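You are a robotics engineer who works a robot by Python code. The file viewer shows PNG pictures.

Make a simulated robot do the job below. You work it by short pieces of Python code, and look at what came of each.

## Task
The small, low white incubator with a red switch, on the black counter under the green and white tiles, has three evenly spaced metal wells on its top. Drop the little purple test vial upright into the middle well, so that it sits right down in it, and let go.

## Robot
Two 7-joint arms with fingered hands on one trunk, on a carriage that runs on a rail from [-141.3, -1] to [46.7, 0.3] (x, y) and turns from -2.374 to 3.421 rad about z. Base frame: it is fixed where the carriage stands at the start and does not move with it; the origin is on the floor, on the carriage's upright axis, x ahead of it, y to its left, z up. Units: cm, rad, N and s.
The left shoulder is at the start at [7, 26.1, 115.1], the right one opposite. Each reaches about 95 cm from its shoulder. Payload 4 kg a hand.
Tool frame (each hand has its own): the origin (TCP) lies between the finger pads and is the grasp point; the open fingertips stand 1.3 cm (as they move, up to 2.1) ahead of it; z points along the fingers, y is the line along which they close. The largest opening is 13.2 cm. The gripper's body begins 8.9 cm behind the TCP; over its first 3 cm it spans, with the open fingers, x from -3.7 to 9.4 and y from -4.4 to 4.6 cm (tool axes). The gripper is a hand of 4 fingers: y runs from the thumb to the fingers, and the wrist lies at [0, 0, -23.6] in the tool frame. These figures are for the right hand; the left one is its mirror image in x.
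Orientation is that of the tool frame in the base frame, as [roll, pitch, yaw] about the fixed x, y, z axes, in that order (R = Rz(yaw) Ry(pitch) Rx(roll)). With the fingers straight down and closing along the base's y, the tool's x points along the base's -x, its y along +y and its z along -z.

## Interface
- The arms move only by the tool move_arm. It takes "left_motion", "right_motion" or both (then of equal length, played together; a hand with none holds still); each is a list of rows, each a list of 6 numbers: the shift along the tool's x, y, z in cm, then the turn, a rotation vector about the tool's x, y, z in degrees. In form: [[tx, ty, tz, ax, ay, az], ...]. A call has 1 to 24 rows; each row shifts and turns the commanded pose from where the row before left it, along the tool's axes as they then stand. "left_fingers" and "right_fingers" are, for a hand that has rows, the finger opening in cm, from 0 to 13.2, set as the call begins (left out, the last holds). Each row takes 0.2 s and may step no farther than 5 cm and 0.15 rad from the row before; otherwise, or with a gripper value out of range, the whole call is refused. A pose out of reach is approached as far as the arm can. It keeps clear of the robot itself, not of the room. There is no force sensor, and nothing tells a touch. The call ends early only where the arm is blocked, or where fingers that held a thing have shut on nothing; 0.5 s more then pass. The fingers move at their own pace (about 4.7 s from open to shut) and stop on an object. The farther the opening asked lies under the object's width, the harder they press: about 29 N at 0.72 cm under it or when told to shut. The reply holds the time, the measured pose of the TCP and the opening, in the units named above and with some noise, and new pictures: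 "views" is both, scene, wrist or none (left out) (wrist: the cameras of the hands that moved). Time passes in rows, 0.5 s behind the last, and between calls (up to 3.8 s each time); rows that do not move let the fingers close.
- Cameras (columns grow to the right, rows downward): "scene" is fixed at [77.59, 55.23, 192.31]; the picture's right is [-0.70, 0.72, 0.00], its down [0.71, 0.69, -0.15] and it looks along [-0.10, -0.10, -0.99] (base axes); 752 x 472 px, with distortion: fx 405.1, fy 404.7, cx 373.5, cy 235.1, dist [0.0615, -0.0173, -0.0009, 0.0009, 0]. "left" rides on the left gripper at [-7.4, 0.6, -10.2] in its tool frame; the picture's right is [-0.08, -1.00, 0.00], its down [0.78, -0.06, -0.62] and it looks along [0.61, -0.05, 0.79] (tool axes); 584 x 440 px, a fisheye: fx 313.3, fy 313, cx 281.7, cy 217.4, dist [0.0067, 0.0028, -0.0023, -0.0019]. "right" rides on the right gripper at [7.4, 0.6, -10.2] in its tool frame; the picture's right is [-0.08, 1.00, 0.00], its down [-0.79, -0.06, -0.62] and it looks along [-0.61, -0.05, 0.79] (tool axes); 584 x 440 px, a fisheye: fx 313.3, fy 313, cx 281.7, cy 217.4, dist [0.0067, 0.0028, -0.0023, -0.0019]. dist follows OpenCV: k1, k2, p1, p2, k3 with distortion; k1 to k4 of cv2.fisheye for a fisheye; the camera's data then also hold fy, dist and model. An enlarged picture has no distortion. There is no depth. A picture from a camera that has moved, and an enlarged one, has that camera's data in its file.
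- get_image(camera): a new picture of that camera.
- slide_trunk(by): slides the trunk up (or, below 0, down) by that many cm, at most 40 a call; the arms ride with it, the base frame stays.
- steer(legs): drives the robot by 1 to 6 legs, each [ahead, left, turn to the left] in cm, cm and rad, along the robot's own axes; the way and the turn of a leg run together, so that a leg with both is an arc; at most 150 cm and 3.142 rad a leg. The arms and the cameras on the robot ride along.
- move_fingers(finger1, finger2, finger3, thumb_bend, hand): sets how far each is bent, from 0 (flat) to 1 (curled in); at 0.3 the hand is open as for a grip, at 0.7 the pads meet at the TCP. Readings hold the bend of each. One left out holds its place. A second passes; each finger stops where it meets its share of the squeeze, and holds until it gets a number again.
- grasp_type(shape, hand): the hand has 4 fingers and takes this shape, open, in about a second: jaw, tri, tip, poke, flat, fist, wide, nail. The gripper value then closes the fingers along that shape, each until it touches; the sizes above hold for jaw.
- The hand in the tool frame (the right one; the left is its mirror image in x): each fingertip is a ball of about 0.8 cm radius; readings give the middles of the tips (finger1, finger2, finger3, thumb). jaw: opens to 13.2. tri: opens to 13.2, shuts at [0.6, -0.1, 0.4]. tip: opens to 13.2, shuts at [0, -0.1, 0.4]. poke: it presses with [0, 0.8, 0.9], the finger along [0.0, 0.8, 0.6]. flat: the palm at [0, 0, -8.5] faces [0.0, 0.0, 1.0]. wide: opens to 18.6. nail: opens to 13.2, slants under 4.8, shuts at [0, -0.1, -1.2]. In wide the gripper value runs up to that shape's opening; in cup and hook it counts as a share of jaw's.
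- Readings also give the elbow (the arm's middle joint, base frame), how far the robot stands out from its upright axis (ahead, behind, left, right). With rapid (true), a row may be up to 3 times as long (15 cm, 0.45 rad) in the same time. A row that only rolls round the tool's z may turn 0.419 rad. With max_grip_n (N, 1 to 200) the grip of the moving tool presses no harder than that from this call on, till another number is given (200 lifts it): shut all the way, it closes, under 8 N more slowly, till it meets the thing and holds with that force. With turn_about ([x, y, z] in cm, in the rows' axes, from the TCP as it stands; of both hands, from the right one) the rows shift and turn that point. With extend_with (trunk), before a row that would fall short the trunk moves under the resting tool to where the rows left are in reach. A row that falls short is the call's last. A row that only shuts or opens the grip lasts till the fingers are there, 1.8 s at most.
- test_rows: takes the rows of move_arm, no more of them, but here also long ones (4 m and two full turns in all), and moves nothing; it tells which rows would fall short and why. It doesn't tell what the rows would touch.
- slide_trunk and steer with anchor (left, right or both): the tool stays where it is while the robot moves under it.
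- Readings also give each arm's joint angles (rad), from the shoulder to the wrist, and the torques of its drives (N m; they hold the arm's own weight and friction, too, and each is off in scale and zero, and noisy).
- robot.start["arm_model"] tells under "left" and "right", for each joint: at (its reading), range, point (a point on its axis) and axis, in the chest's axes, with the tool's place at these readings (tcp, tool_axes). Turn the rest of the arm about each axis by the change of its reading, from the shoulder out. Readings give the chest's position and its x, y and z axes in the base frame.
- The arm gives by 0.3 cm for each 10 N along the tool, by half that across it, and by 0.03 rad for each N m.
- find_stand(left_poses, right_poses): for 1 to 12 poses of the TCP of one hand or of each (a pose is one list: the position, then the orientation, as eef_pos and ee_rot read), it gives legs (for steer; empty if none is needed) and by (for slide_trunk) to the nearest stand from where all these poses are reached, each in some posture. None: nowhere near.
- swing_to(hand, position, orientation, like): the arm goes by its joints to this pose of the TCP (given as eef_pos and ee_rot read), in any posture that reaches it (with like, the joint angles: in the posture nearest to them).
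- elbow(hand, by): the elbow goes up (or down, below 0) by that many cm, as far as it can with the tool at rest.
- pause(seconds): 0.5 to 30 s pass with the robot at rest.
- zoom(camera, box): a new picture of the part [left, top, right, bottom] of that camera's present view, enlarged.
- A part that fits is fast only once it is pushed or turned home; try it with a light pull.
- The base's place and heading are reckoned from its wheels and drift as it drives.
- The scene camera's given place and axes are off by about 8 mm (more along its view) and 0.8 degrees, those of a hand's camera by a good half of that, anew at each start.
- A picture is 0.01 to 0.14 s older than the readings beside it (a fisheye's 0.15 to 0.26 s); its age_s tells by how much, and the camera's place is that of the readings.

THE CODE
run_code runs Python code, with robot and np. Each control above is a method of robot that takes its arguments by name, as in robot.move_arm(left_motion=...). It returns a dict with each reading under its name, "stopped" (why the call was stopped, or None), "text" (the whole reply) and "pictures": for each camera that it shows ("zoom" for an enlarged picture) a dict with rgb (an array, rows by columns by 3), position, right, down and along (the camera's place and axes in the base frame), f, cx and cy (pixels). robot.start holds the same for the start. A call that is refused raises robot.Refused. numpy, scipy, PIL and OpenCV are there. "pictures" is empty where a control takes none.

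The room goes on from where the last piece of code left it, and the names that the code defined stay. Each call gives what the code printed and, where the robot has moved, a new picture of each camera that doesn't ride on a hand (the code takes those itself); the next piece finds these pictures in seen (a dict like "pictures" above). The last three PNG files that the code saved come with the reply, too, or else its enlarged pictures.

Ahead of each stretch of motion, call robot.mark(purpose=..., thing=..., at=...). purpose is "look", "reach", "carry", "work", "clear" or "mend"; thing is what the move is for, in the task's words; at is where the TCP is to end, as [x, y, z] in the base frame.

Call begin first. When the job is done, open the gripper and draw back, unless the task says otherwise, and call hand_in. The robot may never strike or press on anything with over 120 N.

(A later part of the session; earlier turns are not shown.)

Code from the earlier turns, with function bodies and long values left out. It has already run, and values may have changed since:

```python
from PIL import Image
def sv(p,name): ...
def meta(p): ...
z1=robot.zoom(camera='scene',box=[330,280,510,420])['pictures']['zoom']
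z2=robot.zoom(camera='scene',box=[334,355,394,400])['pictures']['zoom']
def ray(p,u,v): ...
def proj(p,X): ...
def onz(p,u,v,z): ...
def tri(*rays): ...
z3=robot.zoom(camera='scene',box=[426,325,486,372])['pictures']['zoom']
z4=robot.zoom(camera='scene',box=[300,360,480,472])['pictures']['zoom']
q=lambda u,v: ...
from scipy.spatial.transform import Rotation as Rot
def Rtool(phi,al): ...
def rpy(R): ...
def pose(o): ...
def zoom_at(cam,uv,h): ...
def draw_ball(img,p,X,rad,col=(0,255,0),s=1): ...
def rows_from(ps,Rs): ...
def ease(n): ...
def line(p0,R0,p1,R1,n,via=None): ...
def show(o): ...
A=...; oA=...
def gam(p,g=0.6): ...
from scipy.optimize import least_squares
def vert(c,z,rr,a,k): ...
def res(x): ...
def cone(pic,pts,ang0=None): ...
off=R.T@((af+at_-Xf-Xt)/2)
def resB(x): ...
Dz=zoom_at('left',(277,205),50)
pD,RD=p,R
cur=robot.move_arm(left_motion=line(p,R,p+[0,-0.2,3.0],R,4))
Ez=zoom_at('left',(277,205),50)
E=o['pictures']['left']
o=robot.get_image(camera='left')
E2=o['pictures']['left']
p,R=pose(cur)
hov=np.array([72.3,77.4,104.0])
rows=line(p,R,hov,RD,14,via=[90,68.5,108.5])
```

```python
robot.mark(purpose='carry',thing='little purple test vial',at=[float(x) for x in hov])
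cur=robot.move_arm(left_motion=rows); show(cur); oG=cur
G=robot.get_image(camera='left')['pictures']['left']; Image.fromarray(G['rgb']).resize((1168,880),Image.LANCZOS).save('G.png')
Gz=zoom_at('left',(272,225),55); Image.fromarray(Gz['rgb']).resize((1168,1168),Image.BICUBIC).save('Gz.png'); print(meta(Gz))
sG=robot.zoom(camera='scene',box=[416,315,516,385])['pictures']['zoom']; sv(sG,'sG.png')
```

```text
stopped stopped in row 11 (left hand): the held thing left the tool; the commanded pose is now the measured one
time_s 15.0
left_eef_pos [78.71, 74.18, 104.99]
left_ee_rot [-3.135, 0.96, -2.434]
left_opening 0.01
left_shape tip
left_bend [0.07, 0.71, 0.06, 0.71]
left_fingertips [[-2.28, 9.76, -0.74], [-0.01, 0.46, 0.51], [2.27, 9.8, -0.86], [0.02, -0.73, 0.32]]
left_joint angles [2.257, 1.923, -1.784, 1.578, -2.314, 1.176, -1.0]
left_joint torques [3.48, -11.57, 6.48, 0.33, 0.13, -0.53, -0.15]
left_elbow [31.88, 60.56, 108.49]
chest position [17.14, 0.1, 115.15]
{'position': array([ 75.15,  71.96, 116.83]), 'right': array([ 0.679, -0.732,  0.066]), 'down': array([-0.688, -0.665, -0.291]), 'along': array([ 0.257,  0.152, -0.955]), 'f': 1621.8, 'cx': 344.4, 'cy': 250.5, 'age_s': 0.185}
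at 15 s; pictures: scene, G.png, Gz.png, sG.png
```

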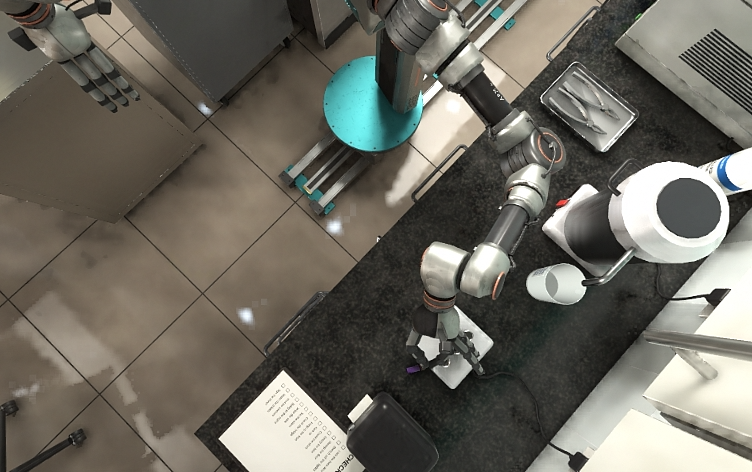

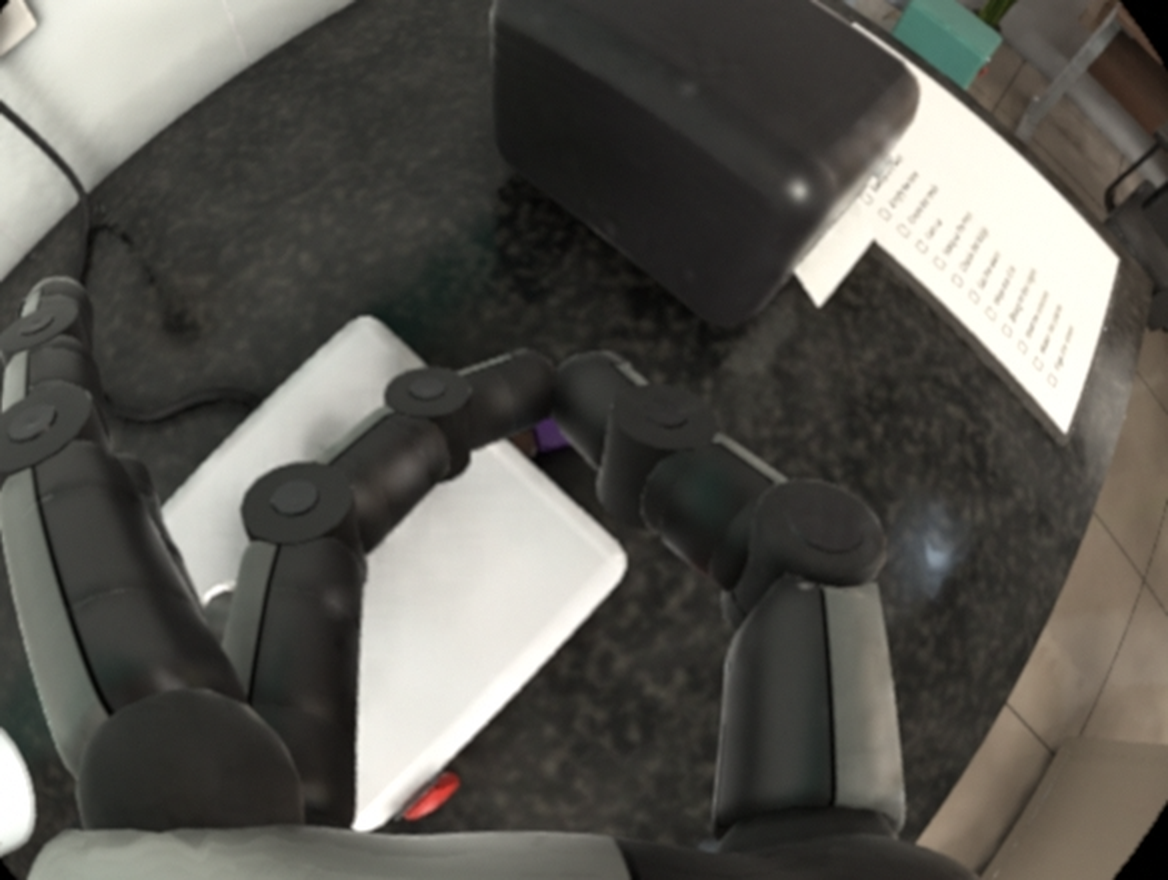

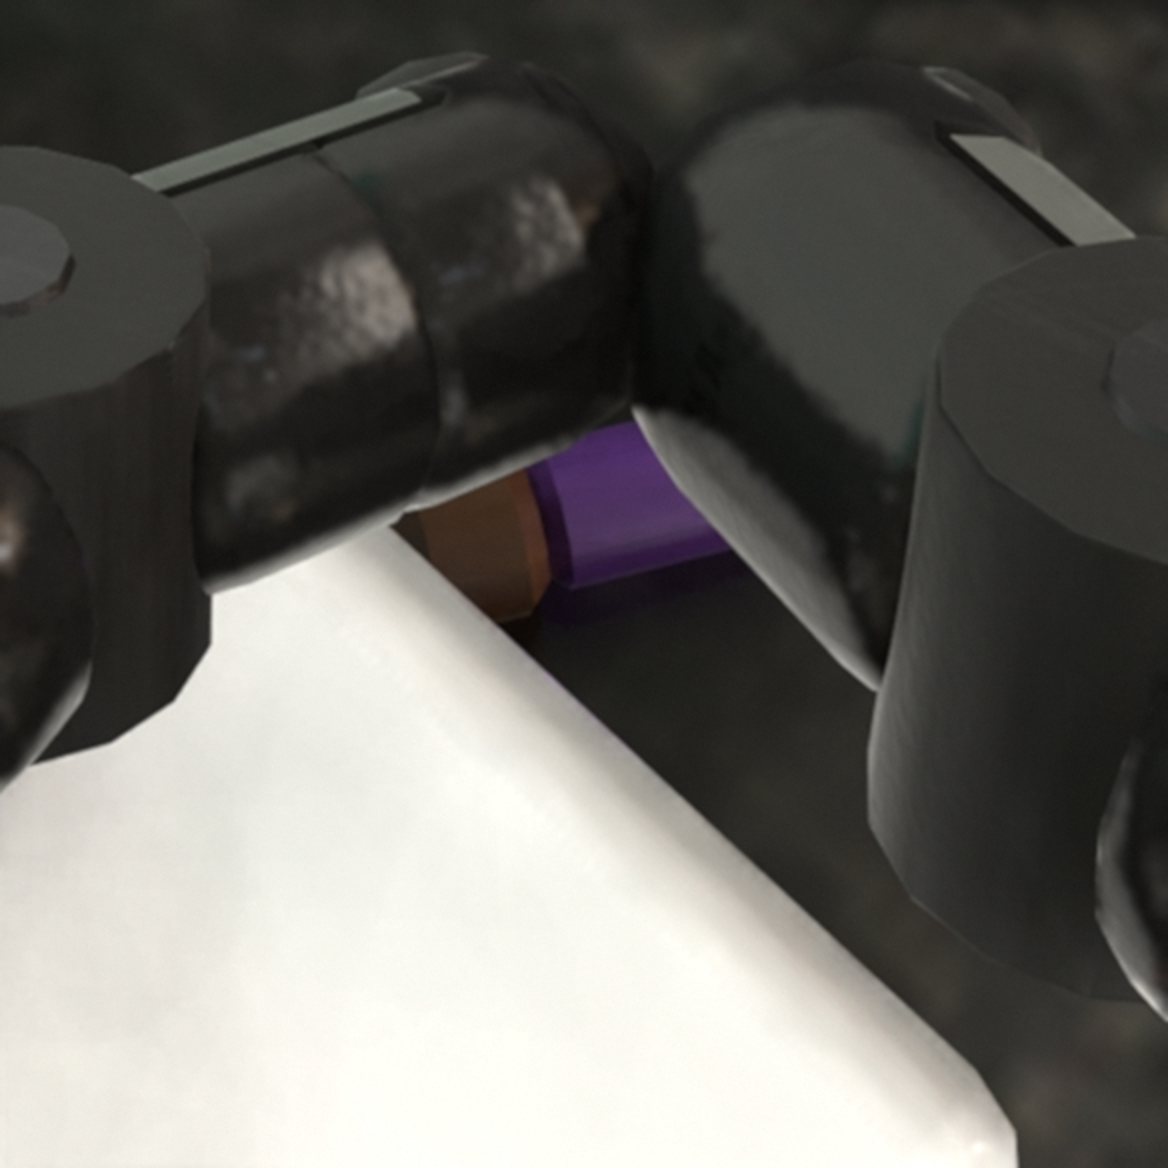

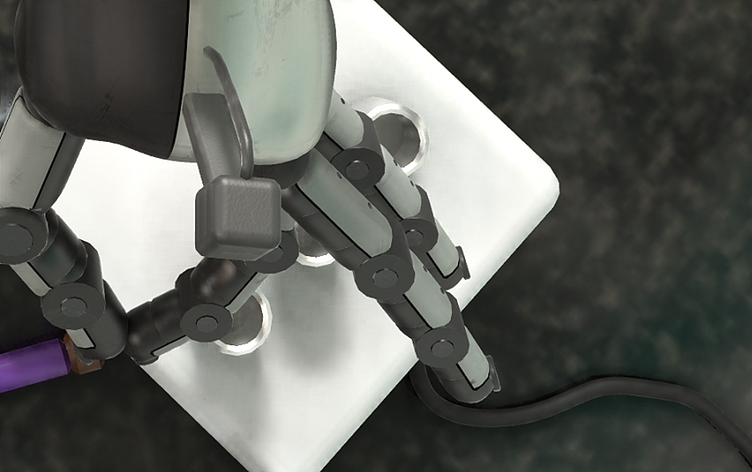

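```python
sH=robot.zoom(camera='scene',box=[350,325,470,405])['pictures']['zoom']; Image.fromarray(gam(sH)).resize((1504,944),Image.BICUBIC).save('sH.png'); print(meta(sH))
sI=robot.zoom(camera='scene',box=[385,350,445,390])['pictures']['zoom']; Image.fromarray(gam(sI)).save('sI.png'); print(meta(sI))
H=robot.get_image(camera='left')['pictures']['left']; Image.fromarray(gam(H)).resize((1168,880),Image.LANCZOS).save('H.png'); print(meta(H))
```

```text
{'position': array([ 77.59,  55.23, 192.31]), 'right': array([-0.696,  0.718,  0.   ]), 'down': array([ 0.71 ,  0.689, -0.146]), 'along': array([-0.105, -0.102, -0.989]), 'f': 2418.2, 'cx': 159.9, 'cy': -534.4, 'age_s': 0.102}
{'position': array([ 77.59,  55.23, 192.31]), 'right': array([-0.696,  0.718,  0.   ]), 'down': array([ 0.71 ,  0.689, -0.146]), 'along': array([-0.105, -0.102, -0.989]), 'f': 4826.7, 'cx': -115.0, 'cy': -1362.1, 'age_s': 0.102}
{'position': array([ 75.15,  71.96, 116.83]), 'right': array([ 0.679, -0.732,  0.066]), 'down': array([-0.688, -0.665, -0.291]), 'along': array([ 0.257,  0.152, -0.955]), 'f': 313.3, 'cx': 281.7, 'cy': 217.4, 'fy': 313.0, 'dist': array([ 0.007,  0.003, -0.002, -0.002]), 'model': 'fisheye', 'age_s': 0.185}
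at 15 s; pictures: sH.png, sI.png, H.png
```

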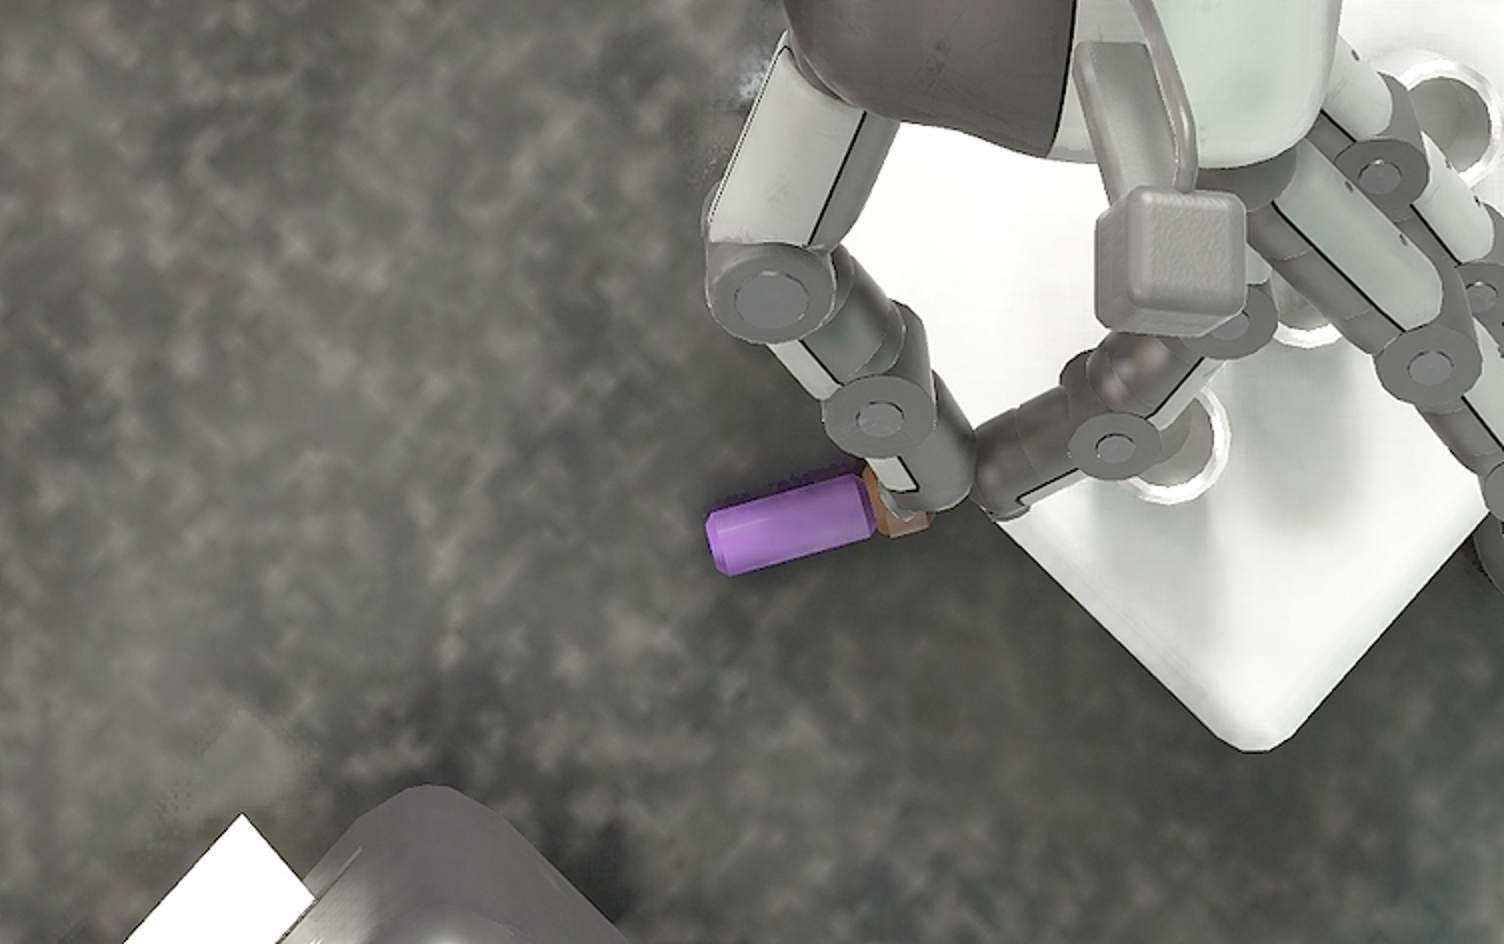

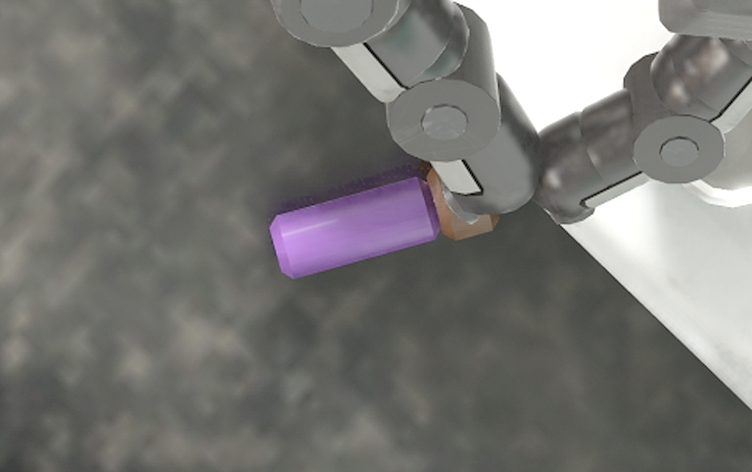

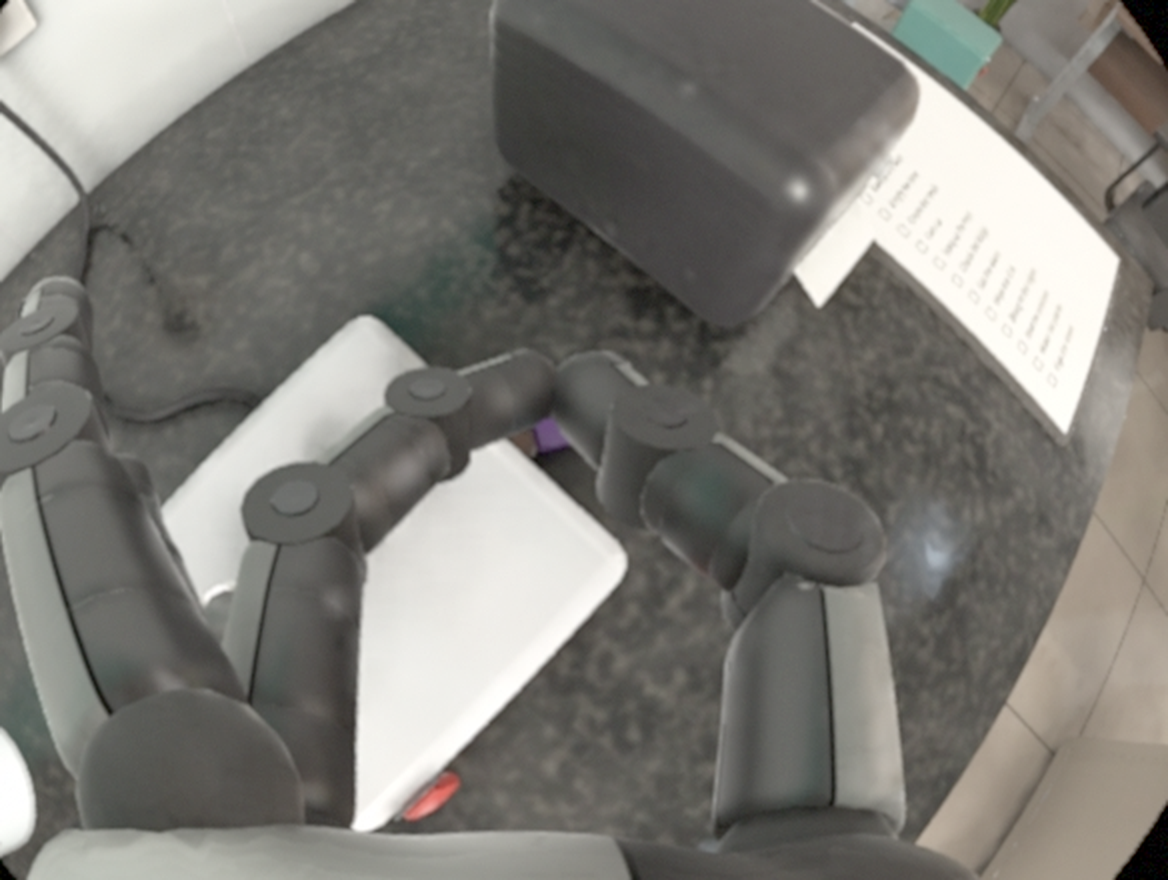

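```python
corr=np.array([92.1,68.35,93.7])-onz(z2,374,258.5,93.7); print('corr from vial',corr)
p,R=pose(cur); tipmid=p+R@np.array([0,-0.1,0.42]); print('corr from tips',tipmid-onz(sI,540,172,tipmid[2]))
S=lambda pic,u,v,z: onz(pic,u,v,z)+corr
vb,vj=S(sI,276,250,89.9),S(sI,433,204,90.0); print('bottom',vb,'junction',vj,np.linalg.norm(vj-vb),np.degrees(np.arctan2(*(vj-vb)[1::-1])))
print('hand cam junction',onz(Gz,535/2,510/2,90.0))
print('inc side',S(sH,1230/2,745/2,94.6),S(sH,1000/2,525/2,94.6),S(z1,333,223,94.6),'front',S(z1,335,200,94.6),S(z1,456,72,94.6),'back',S(z1,497,362,94.6),S(z1,620,222,94.6),'left',S(z1,480,72,94.6))
print('inc hand',[onz(H,u/2,v/2,94.6) for u,v in[(380,322),(622,548),(622,580),(385,822),(352,322),(165,505)]])
print('printer hand foot',[onz(H,u/2,v/2,90.3) for u,v in[(510,168),(705,320),(750,315),(792,275)]])
print('printer scene',[S(sH,u/2,v/2,z) for u,v,z in[(490,810,91),(625,940,91),(375,805,91),(242,814,93.3)]])
print('printer top',tri(ray(H,797/2,188/2),(z4['position']+corr,ray(z4,352,203)[1])))
print('wells',[S(z3,u,v,97.5) for u,v in[(383,238),(265,370),(500,108)]])
# joints of the fingers in the tool frame (side discs), seen by the hand camera
def ontoolx(pic,u,v,x,p,R):
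    o,d=ray(pic,u,v);o=R.T@(o-p)-off;d=R.T@d;return o+d*(x-o[0])/d[0]
print('finger DIP,PIP',ontoolx(H,427/2,389/2,-1.0,p,R),ontoolx(H,294/2,497/2,-1.05,p,R))
print('thumb',ontoolx(H,662/2,413/2,-1.15,p,R),ontoolx(H,830/2,531/2,-1.25,p,R))
pA,RA=pose(oA)
print('open3.8 finger',ontoolx(A,327/2,388/2,-1.0,pA,RA),ontoolx(A,209/2,508/2,-1.05,pA,RA),'thumb',ontoolx(A,760/2,424/2,-1.15,pA,RA),ontoolx(A,905/2,548/2,-1.25,pA,RA))
print('spare',ontoolx(A,32/2,326/2,-3.3,pA,RA),ontoolx(A,26/2,426/2,-3.35,pA,RA))
```

```text
corr from vial [-1.003  1.227  0.   ]
corr from tips [-0.793  0.944  0.   ]
bottom [84.09  74.862 89.9  ] junction [81.191 76.526 90.   ] 3.344608929839328 150.15077165116324
hand cam junction [81.382 77.132 90.   ]
inc side [79.45  83.764 94.6  ] [79.543 77.772 94.6  ] [79.521 70.207 94.6  ] front [78.306 69.246 94.6  ] [66.09  69.329 94.6  ] back [78.435 84.492 94.6  ] [65.729 84.339 94.6  ] left [64.922 70.533 94.6  ]
inc hand [array([79.477, 84.022, 94.6  ]), array([79.475, 71.088, 94.6  ]), array([78.615, 70.314, 94.6  ]), array([66.252, 70.31 , 94.6  ]), array([78.678, 84.895, 94.6  ]), array([68.011, 84.894, 94.6  ])]
printer hand foot [array([91.415, 88.63 , 90.3  ]), array([91.478, 75.177, 90.3  ]), array([93.469, 73.697, 90.3  ]), array([97.316, 73.455, 90.3  ])]
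printer scene [array([90.789, 74.973, 91.   ]), array([90.704, 78.623, 91.   ]), array([92.323, 73.253, 91.   ]), array([93.898, 71.12 , 93.3  ])]
printer top (array([ 91.867,  74.586, 100.826]), [np.float64(0.17250516717915165), np.float64(0.17250516717914166)])
wells [array([72.118, 78.249, 97.5  ]), array([76.083, 78.288, 97.5  ]), array([68.164, 78.223, 97.5  ])]
finger DIP,PIP [-1.     2.339 -1.193] [-1.05   3.806 -4.176]
thumb [-1.15  -1.751 -1.686] [-1.25  -3.925 -4.46 ]
open3.8 finger [-1.     4.143 -1.329] [-1.05   5.039 -4.573] thumb [-1.15  -3.552 -1.796] [-1.25  -5.171 -4.793]
spare [-3.3    8.738 -3.22 ] [-3.35   6.559 -5.767]
at 15 s; pictures: none, as the robot has not moved
```

```python
M=robot.start['arm_model']['left']; QA=np.array(M['at']);RG=np.array(M['range']);PT=np.array(M['point']);AX=np.array(M['axis'])
def fk(qq):
    Rr=np.eye(3);t=np.zeros(3);pts=[]
    for i in range(7):
        pts.append(Rr@PT[i]+t)
        Ri=Rot.from_rotvec(AX[i]/np.linalg.norm(AX[i])*(qq[i]-QA[i])).as_matrix()
        t=t+Rr@(PT[i]-Ri@PT[i]);Rr=Rr@Ri
    return Rr@np.array(M['tcp'])+t,Rr@np.array(M['tool_axes']).T,np.array(pts)
def chest(x,h,z): return np.array([x,0.15,z]),Rot.from_euler('z',h).as_matrix()
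c,Rc=chest(17.1,-0.2485,115.15); a,b,pts=fk(cur['left_joint angles']); print(c+Rc@a,rpy(Rc@b),c+Rc@pts[3])
def ik(P,Rt,ch,ez,q0):
    c,Rc=ch
    def rs(qq):
        a,b,pts=fk(qq)
        return np.r_[c+Rc@a-P,30*Rot.from_matrix(Rt.T@Rc@b).as_rotvec(),0.02*((c+Rc@pts[3])[2]-ez)]
    f=least_squares(rs,np.clip(q0,RG[:,0]+1e-3,RG[:,1]-1e-3),bounds=(RG[:,0],RG[:,1]),max_nfev=60)
    return f.x,np.linalg.norm(f.fun[:6]),c+Rc@fk(f.x)[2][3]
keys=[('g1',[83.3,75.4,90.5],Rtool(-30,-3)),('g2',[81,63,90.4],Rtool(-30,25)),('i-60',[72.1,78.2,100],Rtool(-60,-65)),('i-80',[72.1,78.2,100],Rtool(-80,-65))]
for x,z in[(35,115),(35,127),(42,127)]:
    ch=chest(x,-0.2485,z);print('---',x,z)
    for de in(-5,8):
        qq=np.array([2.2,1.6,-1.8,1.2,-1.6,1.5,-2.4])
        for nm,P,Rt in keys:
            qq,e,el=ik(np.array(P),Rt,ch,z+de,qq);print(de,nm,qq.round(2),round(e,2),el.round(0))
print(robot.find_stand(left_poses=[list(P)+rpy(Rt) for nm,P,Rt in keys])['text'])
```

```text
[ 78.625  74.204 105.116] [-3.131943399049654, 0.960828919628701, -2.431326827726672] [ 32.093  60.442 108.312]
--- 35 115
-5 g1 [ 2.39  1.79 -2.06  0.96 -1.94  1.76 -2.67] 0.0 [ 55.  60. 110.]
-5 g2 [ 1.82  2.14 -1.78  1.54 -1.37  1.29 -2.48] 0.0 [ 40.  60. 110.]
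-5 i-60 [ 1.16  1.86 -1.28  1.63 -2.48  2.01 -2.77] 0.01 [ 51.  61. 119.]
-5 i-80 [ 1.5   2.04 -1.51  1.91 -2.66  1.83 -3.  ] 0.0 [ 43.  61. 116.]
8 g1 [ 0.34  1.85 -0.96  0.98 -1.04  1.28 -2.7 ] 0.0 [ 56.  59. 123.]
8 g2 [ 1.07  2.12 -1.6   1.58 -0.86  0.88 -2.69] 0.0 [ 42.  60. 123.]
8 i-60 [ 0.74  1.9  -1.03  1.61 -2.32  1.9  -2.66] 0.0 [ 52.  60. 123.]
8 i-80 [ 1.04  2.04 -1.28  1.88 -2.48  1.71 -2.8 ] 0.0 [ 45.  60. 123.]
--- 35 127
-5 g1 [ 2.32  1.74 -2.52  0.86 -1.57  1.36 -2.66] 0.0 [ 56.  60. 122.]
-5 g2 [ 1.78  2.08 -2.13  1.46 -1.23  0.93 -2.64] 0.0 [ 42.  60. 122.]
-5 i-60 [ 2.03  1.84 -2.21  1.56 -2.68  1.96 -2.71] 0.0 [ 51.  61. 122.]
-5 i-80 [ 1.84  2.01 -2.04  1.84 -2.83  1.75 -2.85] 0.0 [ 45.  61. 122.]
8 g1 [-0.46  1.84 -0.77  0.98 -0.49  0.9  -2.9 ] 0.01 [ 62.  58. 133.]
8 g2 [ 0.97  1.96 -1.87  1.55 -0.55  0.56 -3.  ] 0.0 [ 47.  61. 133.]
8 i-60 [-0.17  1.85 -0.64  1.47 -2.07  1.56 -2.32] 0.0 [ 61.  58. 135.]
8 i-80 [ 0.53  1.88 -1.22  1.76 -2.44  1.5  -2.4 ] 0.0 [ 54.  60. 135.]
--- 42 127
-5 g1 [ 1.92  1.92 -2.1   1.09 -1.63  1.36 -2.64] 0.0 [ 55.  61. 122.]
-5 g2 [ 1.73  2.26 -2.08  1.57 -1.26  0.96 -2.7 ] 0.0 [ 42.  58. 122.]
-5 i-60 [ 1.84  2.02 -2.03  1.74 -2.72  1.96 -2.71] 0.0 [ 51.  61. 122.]
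-5 i-80 [ 1.75  2.2  -1.97  1.98 -2.86  1.71 -2.87] 0.0 [ 45.  59. 122.]
8 g1 [ 0.2   1.87 -1.34  1.16 -0.67  0.84 -2.86] 0.0 [ 63.  59. 135.]
8 g2 [ 1.17  2.13 -2.04  1.64 -0.69  0.59 -3.  ] 0.0 [ 47.  60. 132.]
8 i-60 [ 0.52  1.88 -1.26  1.66 -2.21  1.61 -2.3 ] 0.0 [ 61.  60. 135.]
8 i-80 [ 0.91  2.01 -1.59  1.92 -2.55  1.52 -2.4 ] 0.0 [ 54.  60. 135.]
legs: [[25.7, 6.67, 0.0]]
by: 0.0
at 15 s; pictures: scene
```

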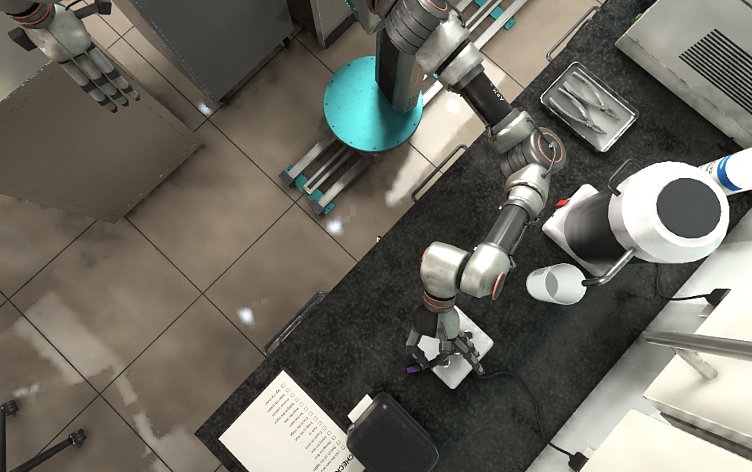

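```python
robot.mark(purpose='mend',thing='little purple test vial',at=[83.6,75.0,98.5])
cur=robot.slide_trunk(by=10); print(cur['stopped'])
h=cur['robot x, y, heading'][2]
if not cur['stopped']:
    cur=robot.steer(legs=[[float(18*np.cos(h-0.007)),float(-18*np.sin(h-0.007)),0]]); print(cur['stopped'],cur['robot x, y, heading'])
if not cur['stopped']:
    cur=robot.grasp_type(shape='tri',hand='left')
show(cur)
sJ=robot.zoom(camera='scene',box=[350,315,485,405])['pictures']['zoom']; Image.fromarray(gam(sJ)).resize((1504,944),Image.BICUBIC).save('sJ.png'); print(meta(sJ))
sK=robot.zoom(camera='scene',box=[385,350,445,390])['pictures']['zoom']; Image.fromarray(gam(sK)).save('sK.png')
J=robot.get_image(camera='left')['pictures']['left']; Image.fromarray(gam(J)).resize((1168,880),Image.LANCZOS).save('J.png')
```

```text
None
None [35.43, 0.11, -0.25]
stopped None
time_s 19.8
left_eef_pos [96.63, 74.34, 114.99]
left_ee_rot [-3.135, 0.959, -2.433]
left_opening 13.16
left_shape tri
left_bend [0.29, 0.34, 0.01, 0.32]
left_fingertips [[-2.3, 7.44, 0.59], [-0.05, 6.69, 0.8], [2.29, 10.33, -1.19], [0.02, -6.89, 0.57]]
left_joint angles [2.258, 1.923, -1.785, 1.578, -2.316, 1.176, -1.0]
left_joint torques [3.9, -11.92, 6.39, 0.38, 0.19, -0.59, -0.13]
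left_elbow [50.18, 60.62, 118.01]
chest position [35.11, 0.28, 125.17]
{'position': array([ 77.59,  55.23, 192.31]), 'right': array([-0.696,  0.718,  0.   ]), 'down': array([ 0.71 ,  0.689, -0.146]), 'along': array([-0.105, -0.102, -0.989]), 'f': 2145.7, 'cx': 144.9, 'cy': -421.0, 'age_s': 0.078}
at 20 s; pictures: scene, sJ.png, sK.png, J.png
```

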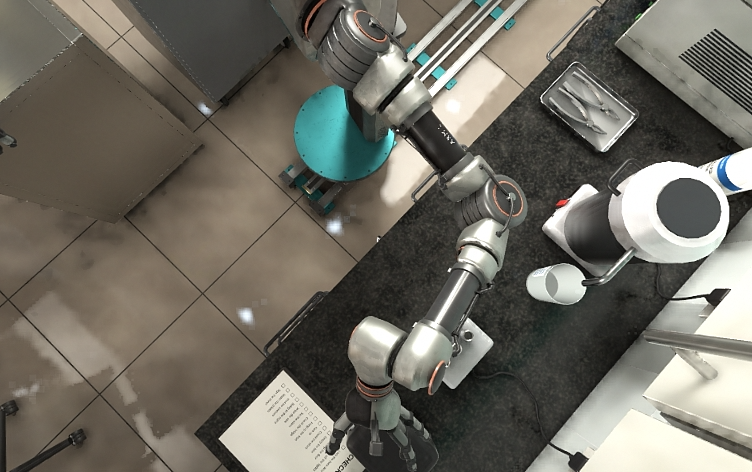

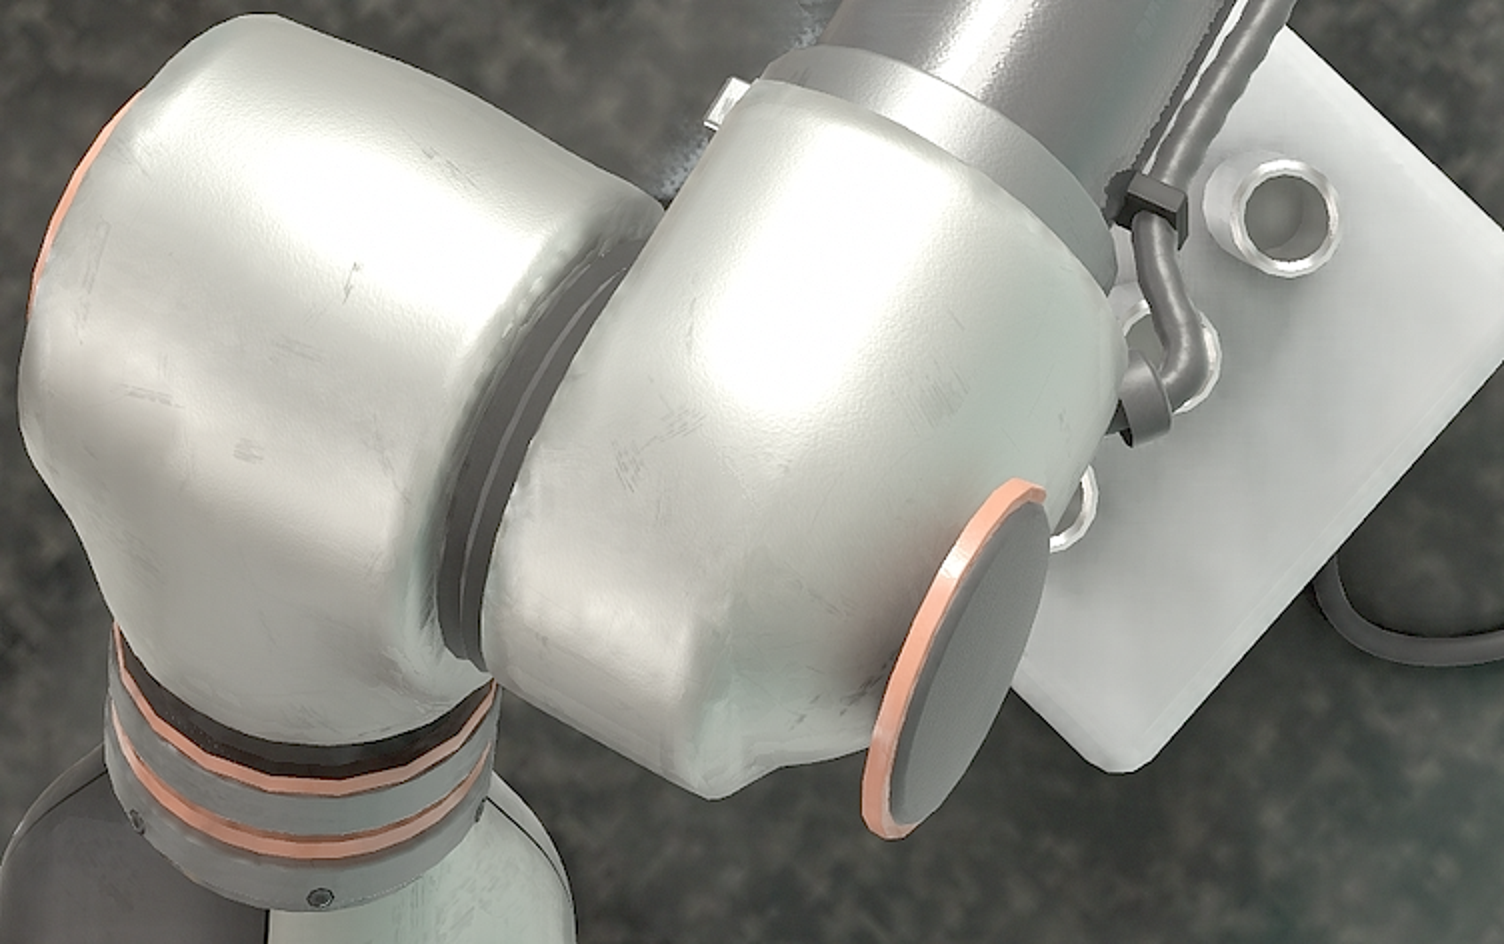

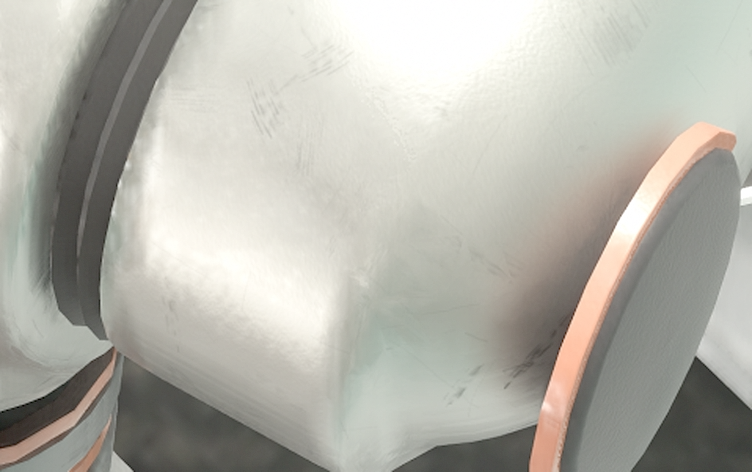

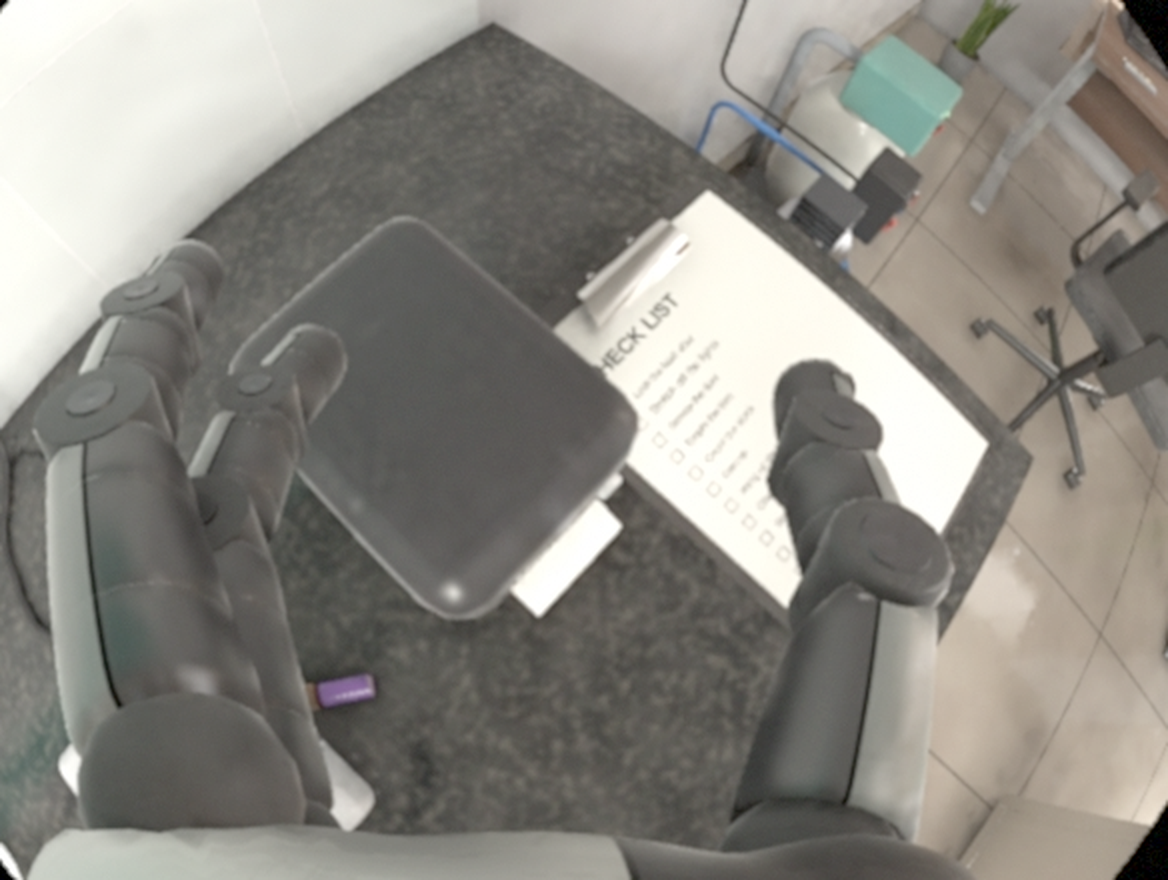

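```python
print(onz(J,375/2,686/2,89.9),onz(J,316/2,696/2,89.9),'printer',onz(J,300/2,475/2,99.5),onz(J,415/2,598/2,99.5),onz(J,500/2,603/2,99.5))
p,R=pose(cur); R1=Rtool(-30,-3); h1=[83.6,75.6,98.0]
rows=line(p,R,h1,R1,20,via=[84,75,113])
t=robot.test_rows(left_motion=rows); print(t['text'])
if t['text'].startswith('every row'):
    robot.mark(purpose='mend',thing='little purple test vial',at=h1)
    cur=robot.move_arm(left_motion=rows,left_fingers=2.4,max_grip_n=200); show(cur); oK=cur
    K=robot.get_image(camera='left')['pictures']['left']; Image.fromarray(gam(K)).resize((1168,880),Image.LANCZOS).save('K.png'); print(meta(K))
    Kz=zoom_at('left',proj(K,[82.2,76.3,89.9]),36); Image.fromarray(gam(Kz)).resize((1168,1168),Image.BICUBIC).save('Kz.png')
```

```text
[84.07 75.42 89.9 ] [80.915 77.482 89.9  ] printer [90.482 83.865 99.5  ] [90.472 76.015 99.5  ] [92.917 73.221 99.5  ]
every row is in reach
left fingertips at the last pose, as now bent (base frame): [[89.3, 80.9, 97.4], [86.9, 81.4, 97.3], [86.8, 85.6, 99.3], [80.1, 69.5, 97.4]]
stopped None
time_s 24.1
left_eef_pos [83.5, 75.47, 98.01]
left_ee_rot [3.14, -0.05, 2.616]
left_opening 2.32
left_shape tri
left_bend [0.63, 0.63, 0.0, 0.63]
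left_fingertips [[-2.26, 1.99, 0.4], [-0.02, 1.86, 0.46], [2.29, 10.33, -1.19], [0.03, -2.09, 0.39]]
left_joint angles [2.004, 1.749, -1.955, 0.939, -1.702, 1.587, -2.644]
left_joint torques [4.43, -8.13, 5.66, -0.6, 0.64, 0.08, -0.1]
left_elbow [54.45, 60.47, 122.53]
chest position [35.1, 0.27, 125.2]
{'position': array([ 90.67,  72.04, 107.74]), 'right': array([-0.434, -0.901, -0.004]), 'down': array([-0.681,  0.325,  0.656]), 'along': array([-0.59 ,  0.287, -0.754]), 'f': 313.3, 'cx': 281.7, 'cy': 217.4, 'fy': 313.0, 'dist': array([ 0.007,  0.003, -0.002, -0.002]), 'model': 'fisheye', 'age_s': 0.169}
at 24 s; pictures: scene, K.png, Kz.png
```

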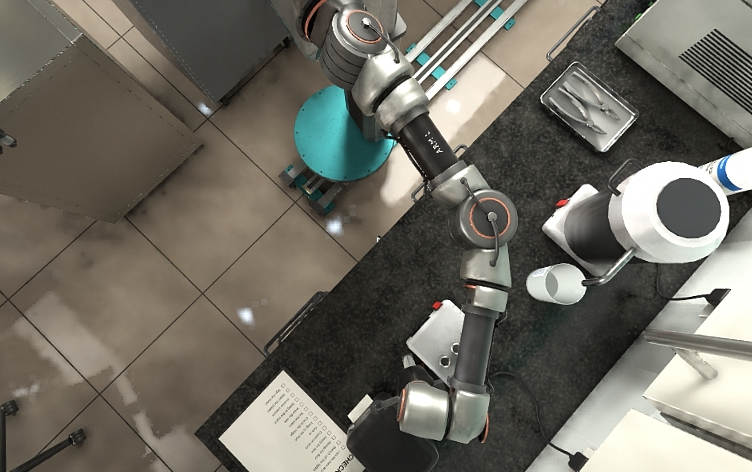

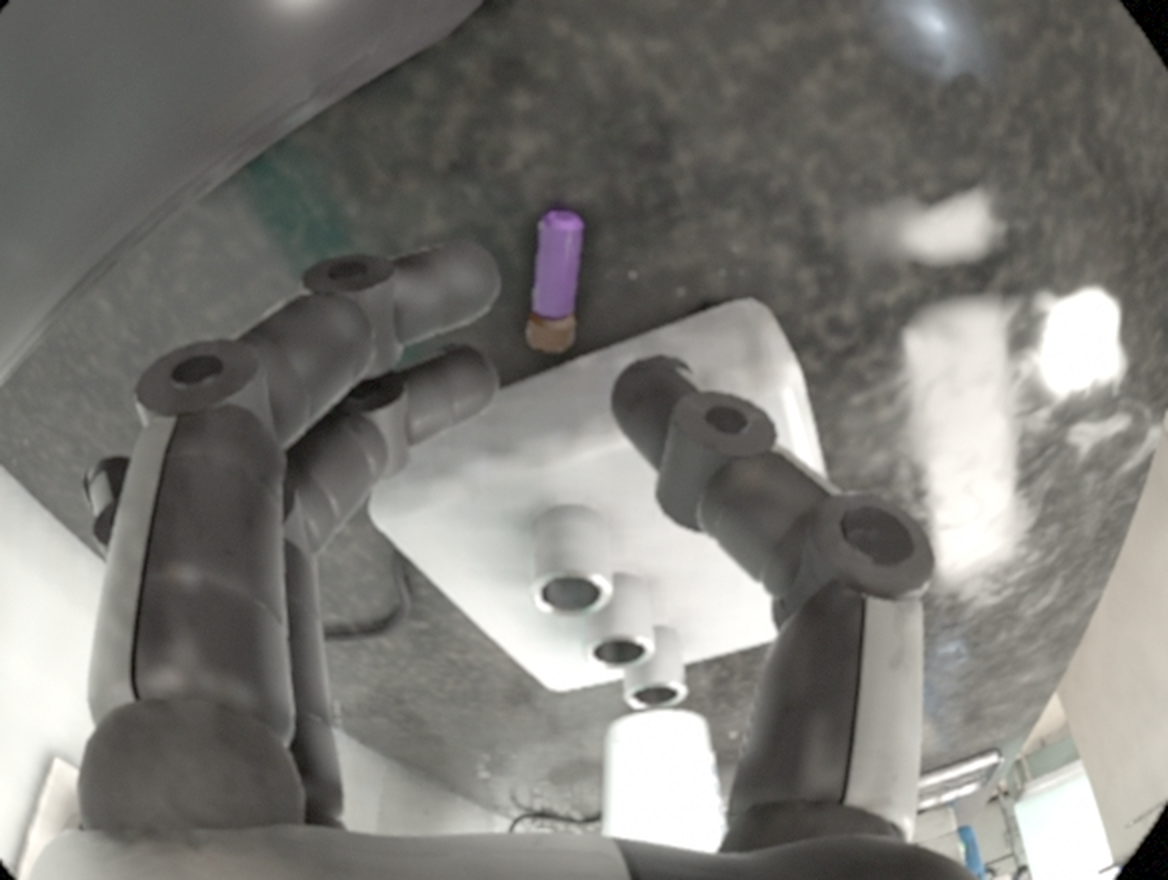

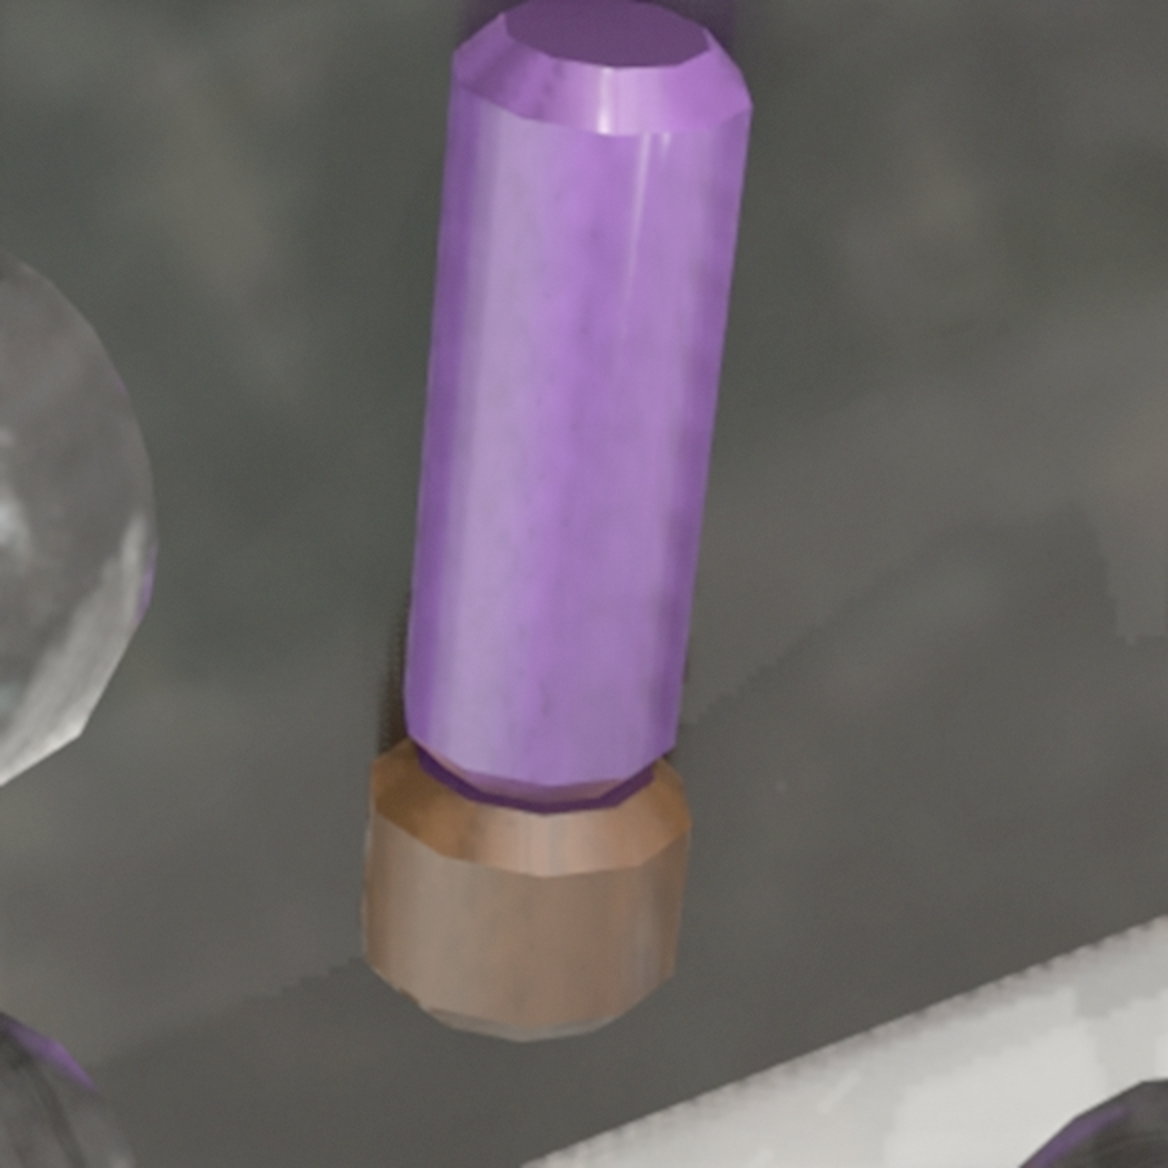

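```python
def vpt(b,u,s,rr,ang):
    e1=np.array([0,0,1.])-u*u[2];e1/=np.linalg.norm(e1);e2=np.cross(e1,u)
    return b+s*u+rr*(np.cos(ang)*e1+np.sin(ang)*e2)
def uvec(az,el): return np.array([np.cos(az)*np.cos(el),np.sin(az)*np.cos(el),np.sin(el)])
obsK=[(0,{-3:(503,15),-2:(509,35),-1:(553,57),0:(619,67),1:(684,63),2:(712,48),3:(706,28)}),
(1,{-3:(454,55),-2:(460,88),-1:(530,120),0:(628,136),1:(714,130),2:(752,106)}),
(2,{-2:(408,733),-1:(455,768),0:(541,786),1:(628,778),2:(674,746)}),
(3,{-3:(371,775),-2:(378,820),-1:(443,858),0:(545,877),1:(641,866),2:(691,830)})]
def rk(x):
    u=uvec(x[3],x[4]);rings=[(0,x[6]),(x[7],0.66),(x[8],0.66),(x[9],0.785)];e=[]
    for i,D in obsK:
        for k,uv in D.items(): e+=list((proj(Kz,vpt(x[:3],u,*rings[i],x[5]+k*np.pi/5))+.5)*2-.5-uv)
    return e
f=least_squares(rk,[84,75,89.9,2.62,0.03,0,0.46,0.2,3.1,3.53]);print(f.x,np.degrees(f.x[3:6]),np.std(f.fun)); vk=f.x
print('inc side top',[onz(K,u/2,v/2,94.5) for u,v in[(372,505),(800,385)]],'foot',[onz(K,u/2,v/2,90.1) for u,v in[(502,387),(740,298)]])
print('printer foot',[onz(K,u/2,v/2,90.5) for u,v in[(250,160),(100,280)]])
Kw=zoom_at('left',(303,305),56); Image.fromarray(Kw['rgb']).resize((1168,1168),Image.BICUBIC).save('Kw.png')
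```

```text
[84.298 75.191 89.287  2.586  0.071  0.115  0.462  0.214  3.21   3.622] [148.141   4.044   6.612] 2.8653743290636395
inc side top [array([80.268, 83.971, 94.5  ]), array([79.156, 70.444, 94.5  ])] foot [array([79.815, 79.737, 90.1  ]), array([79.715, 71.028, 90.1  ])]
printer foot [array([90.919, 82.3  , 90.5  ]), array([91.14 , 90.546, 90.5  ])]
at 24 s; pictures: Kw.png
```

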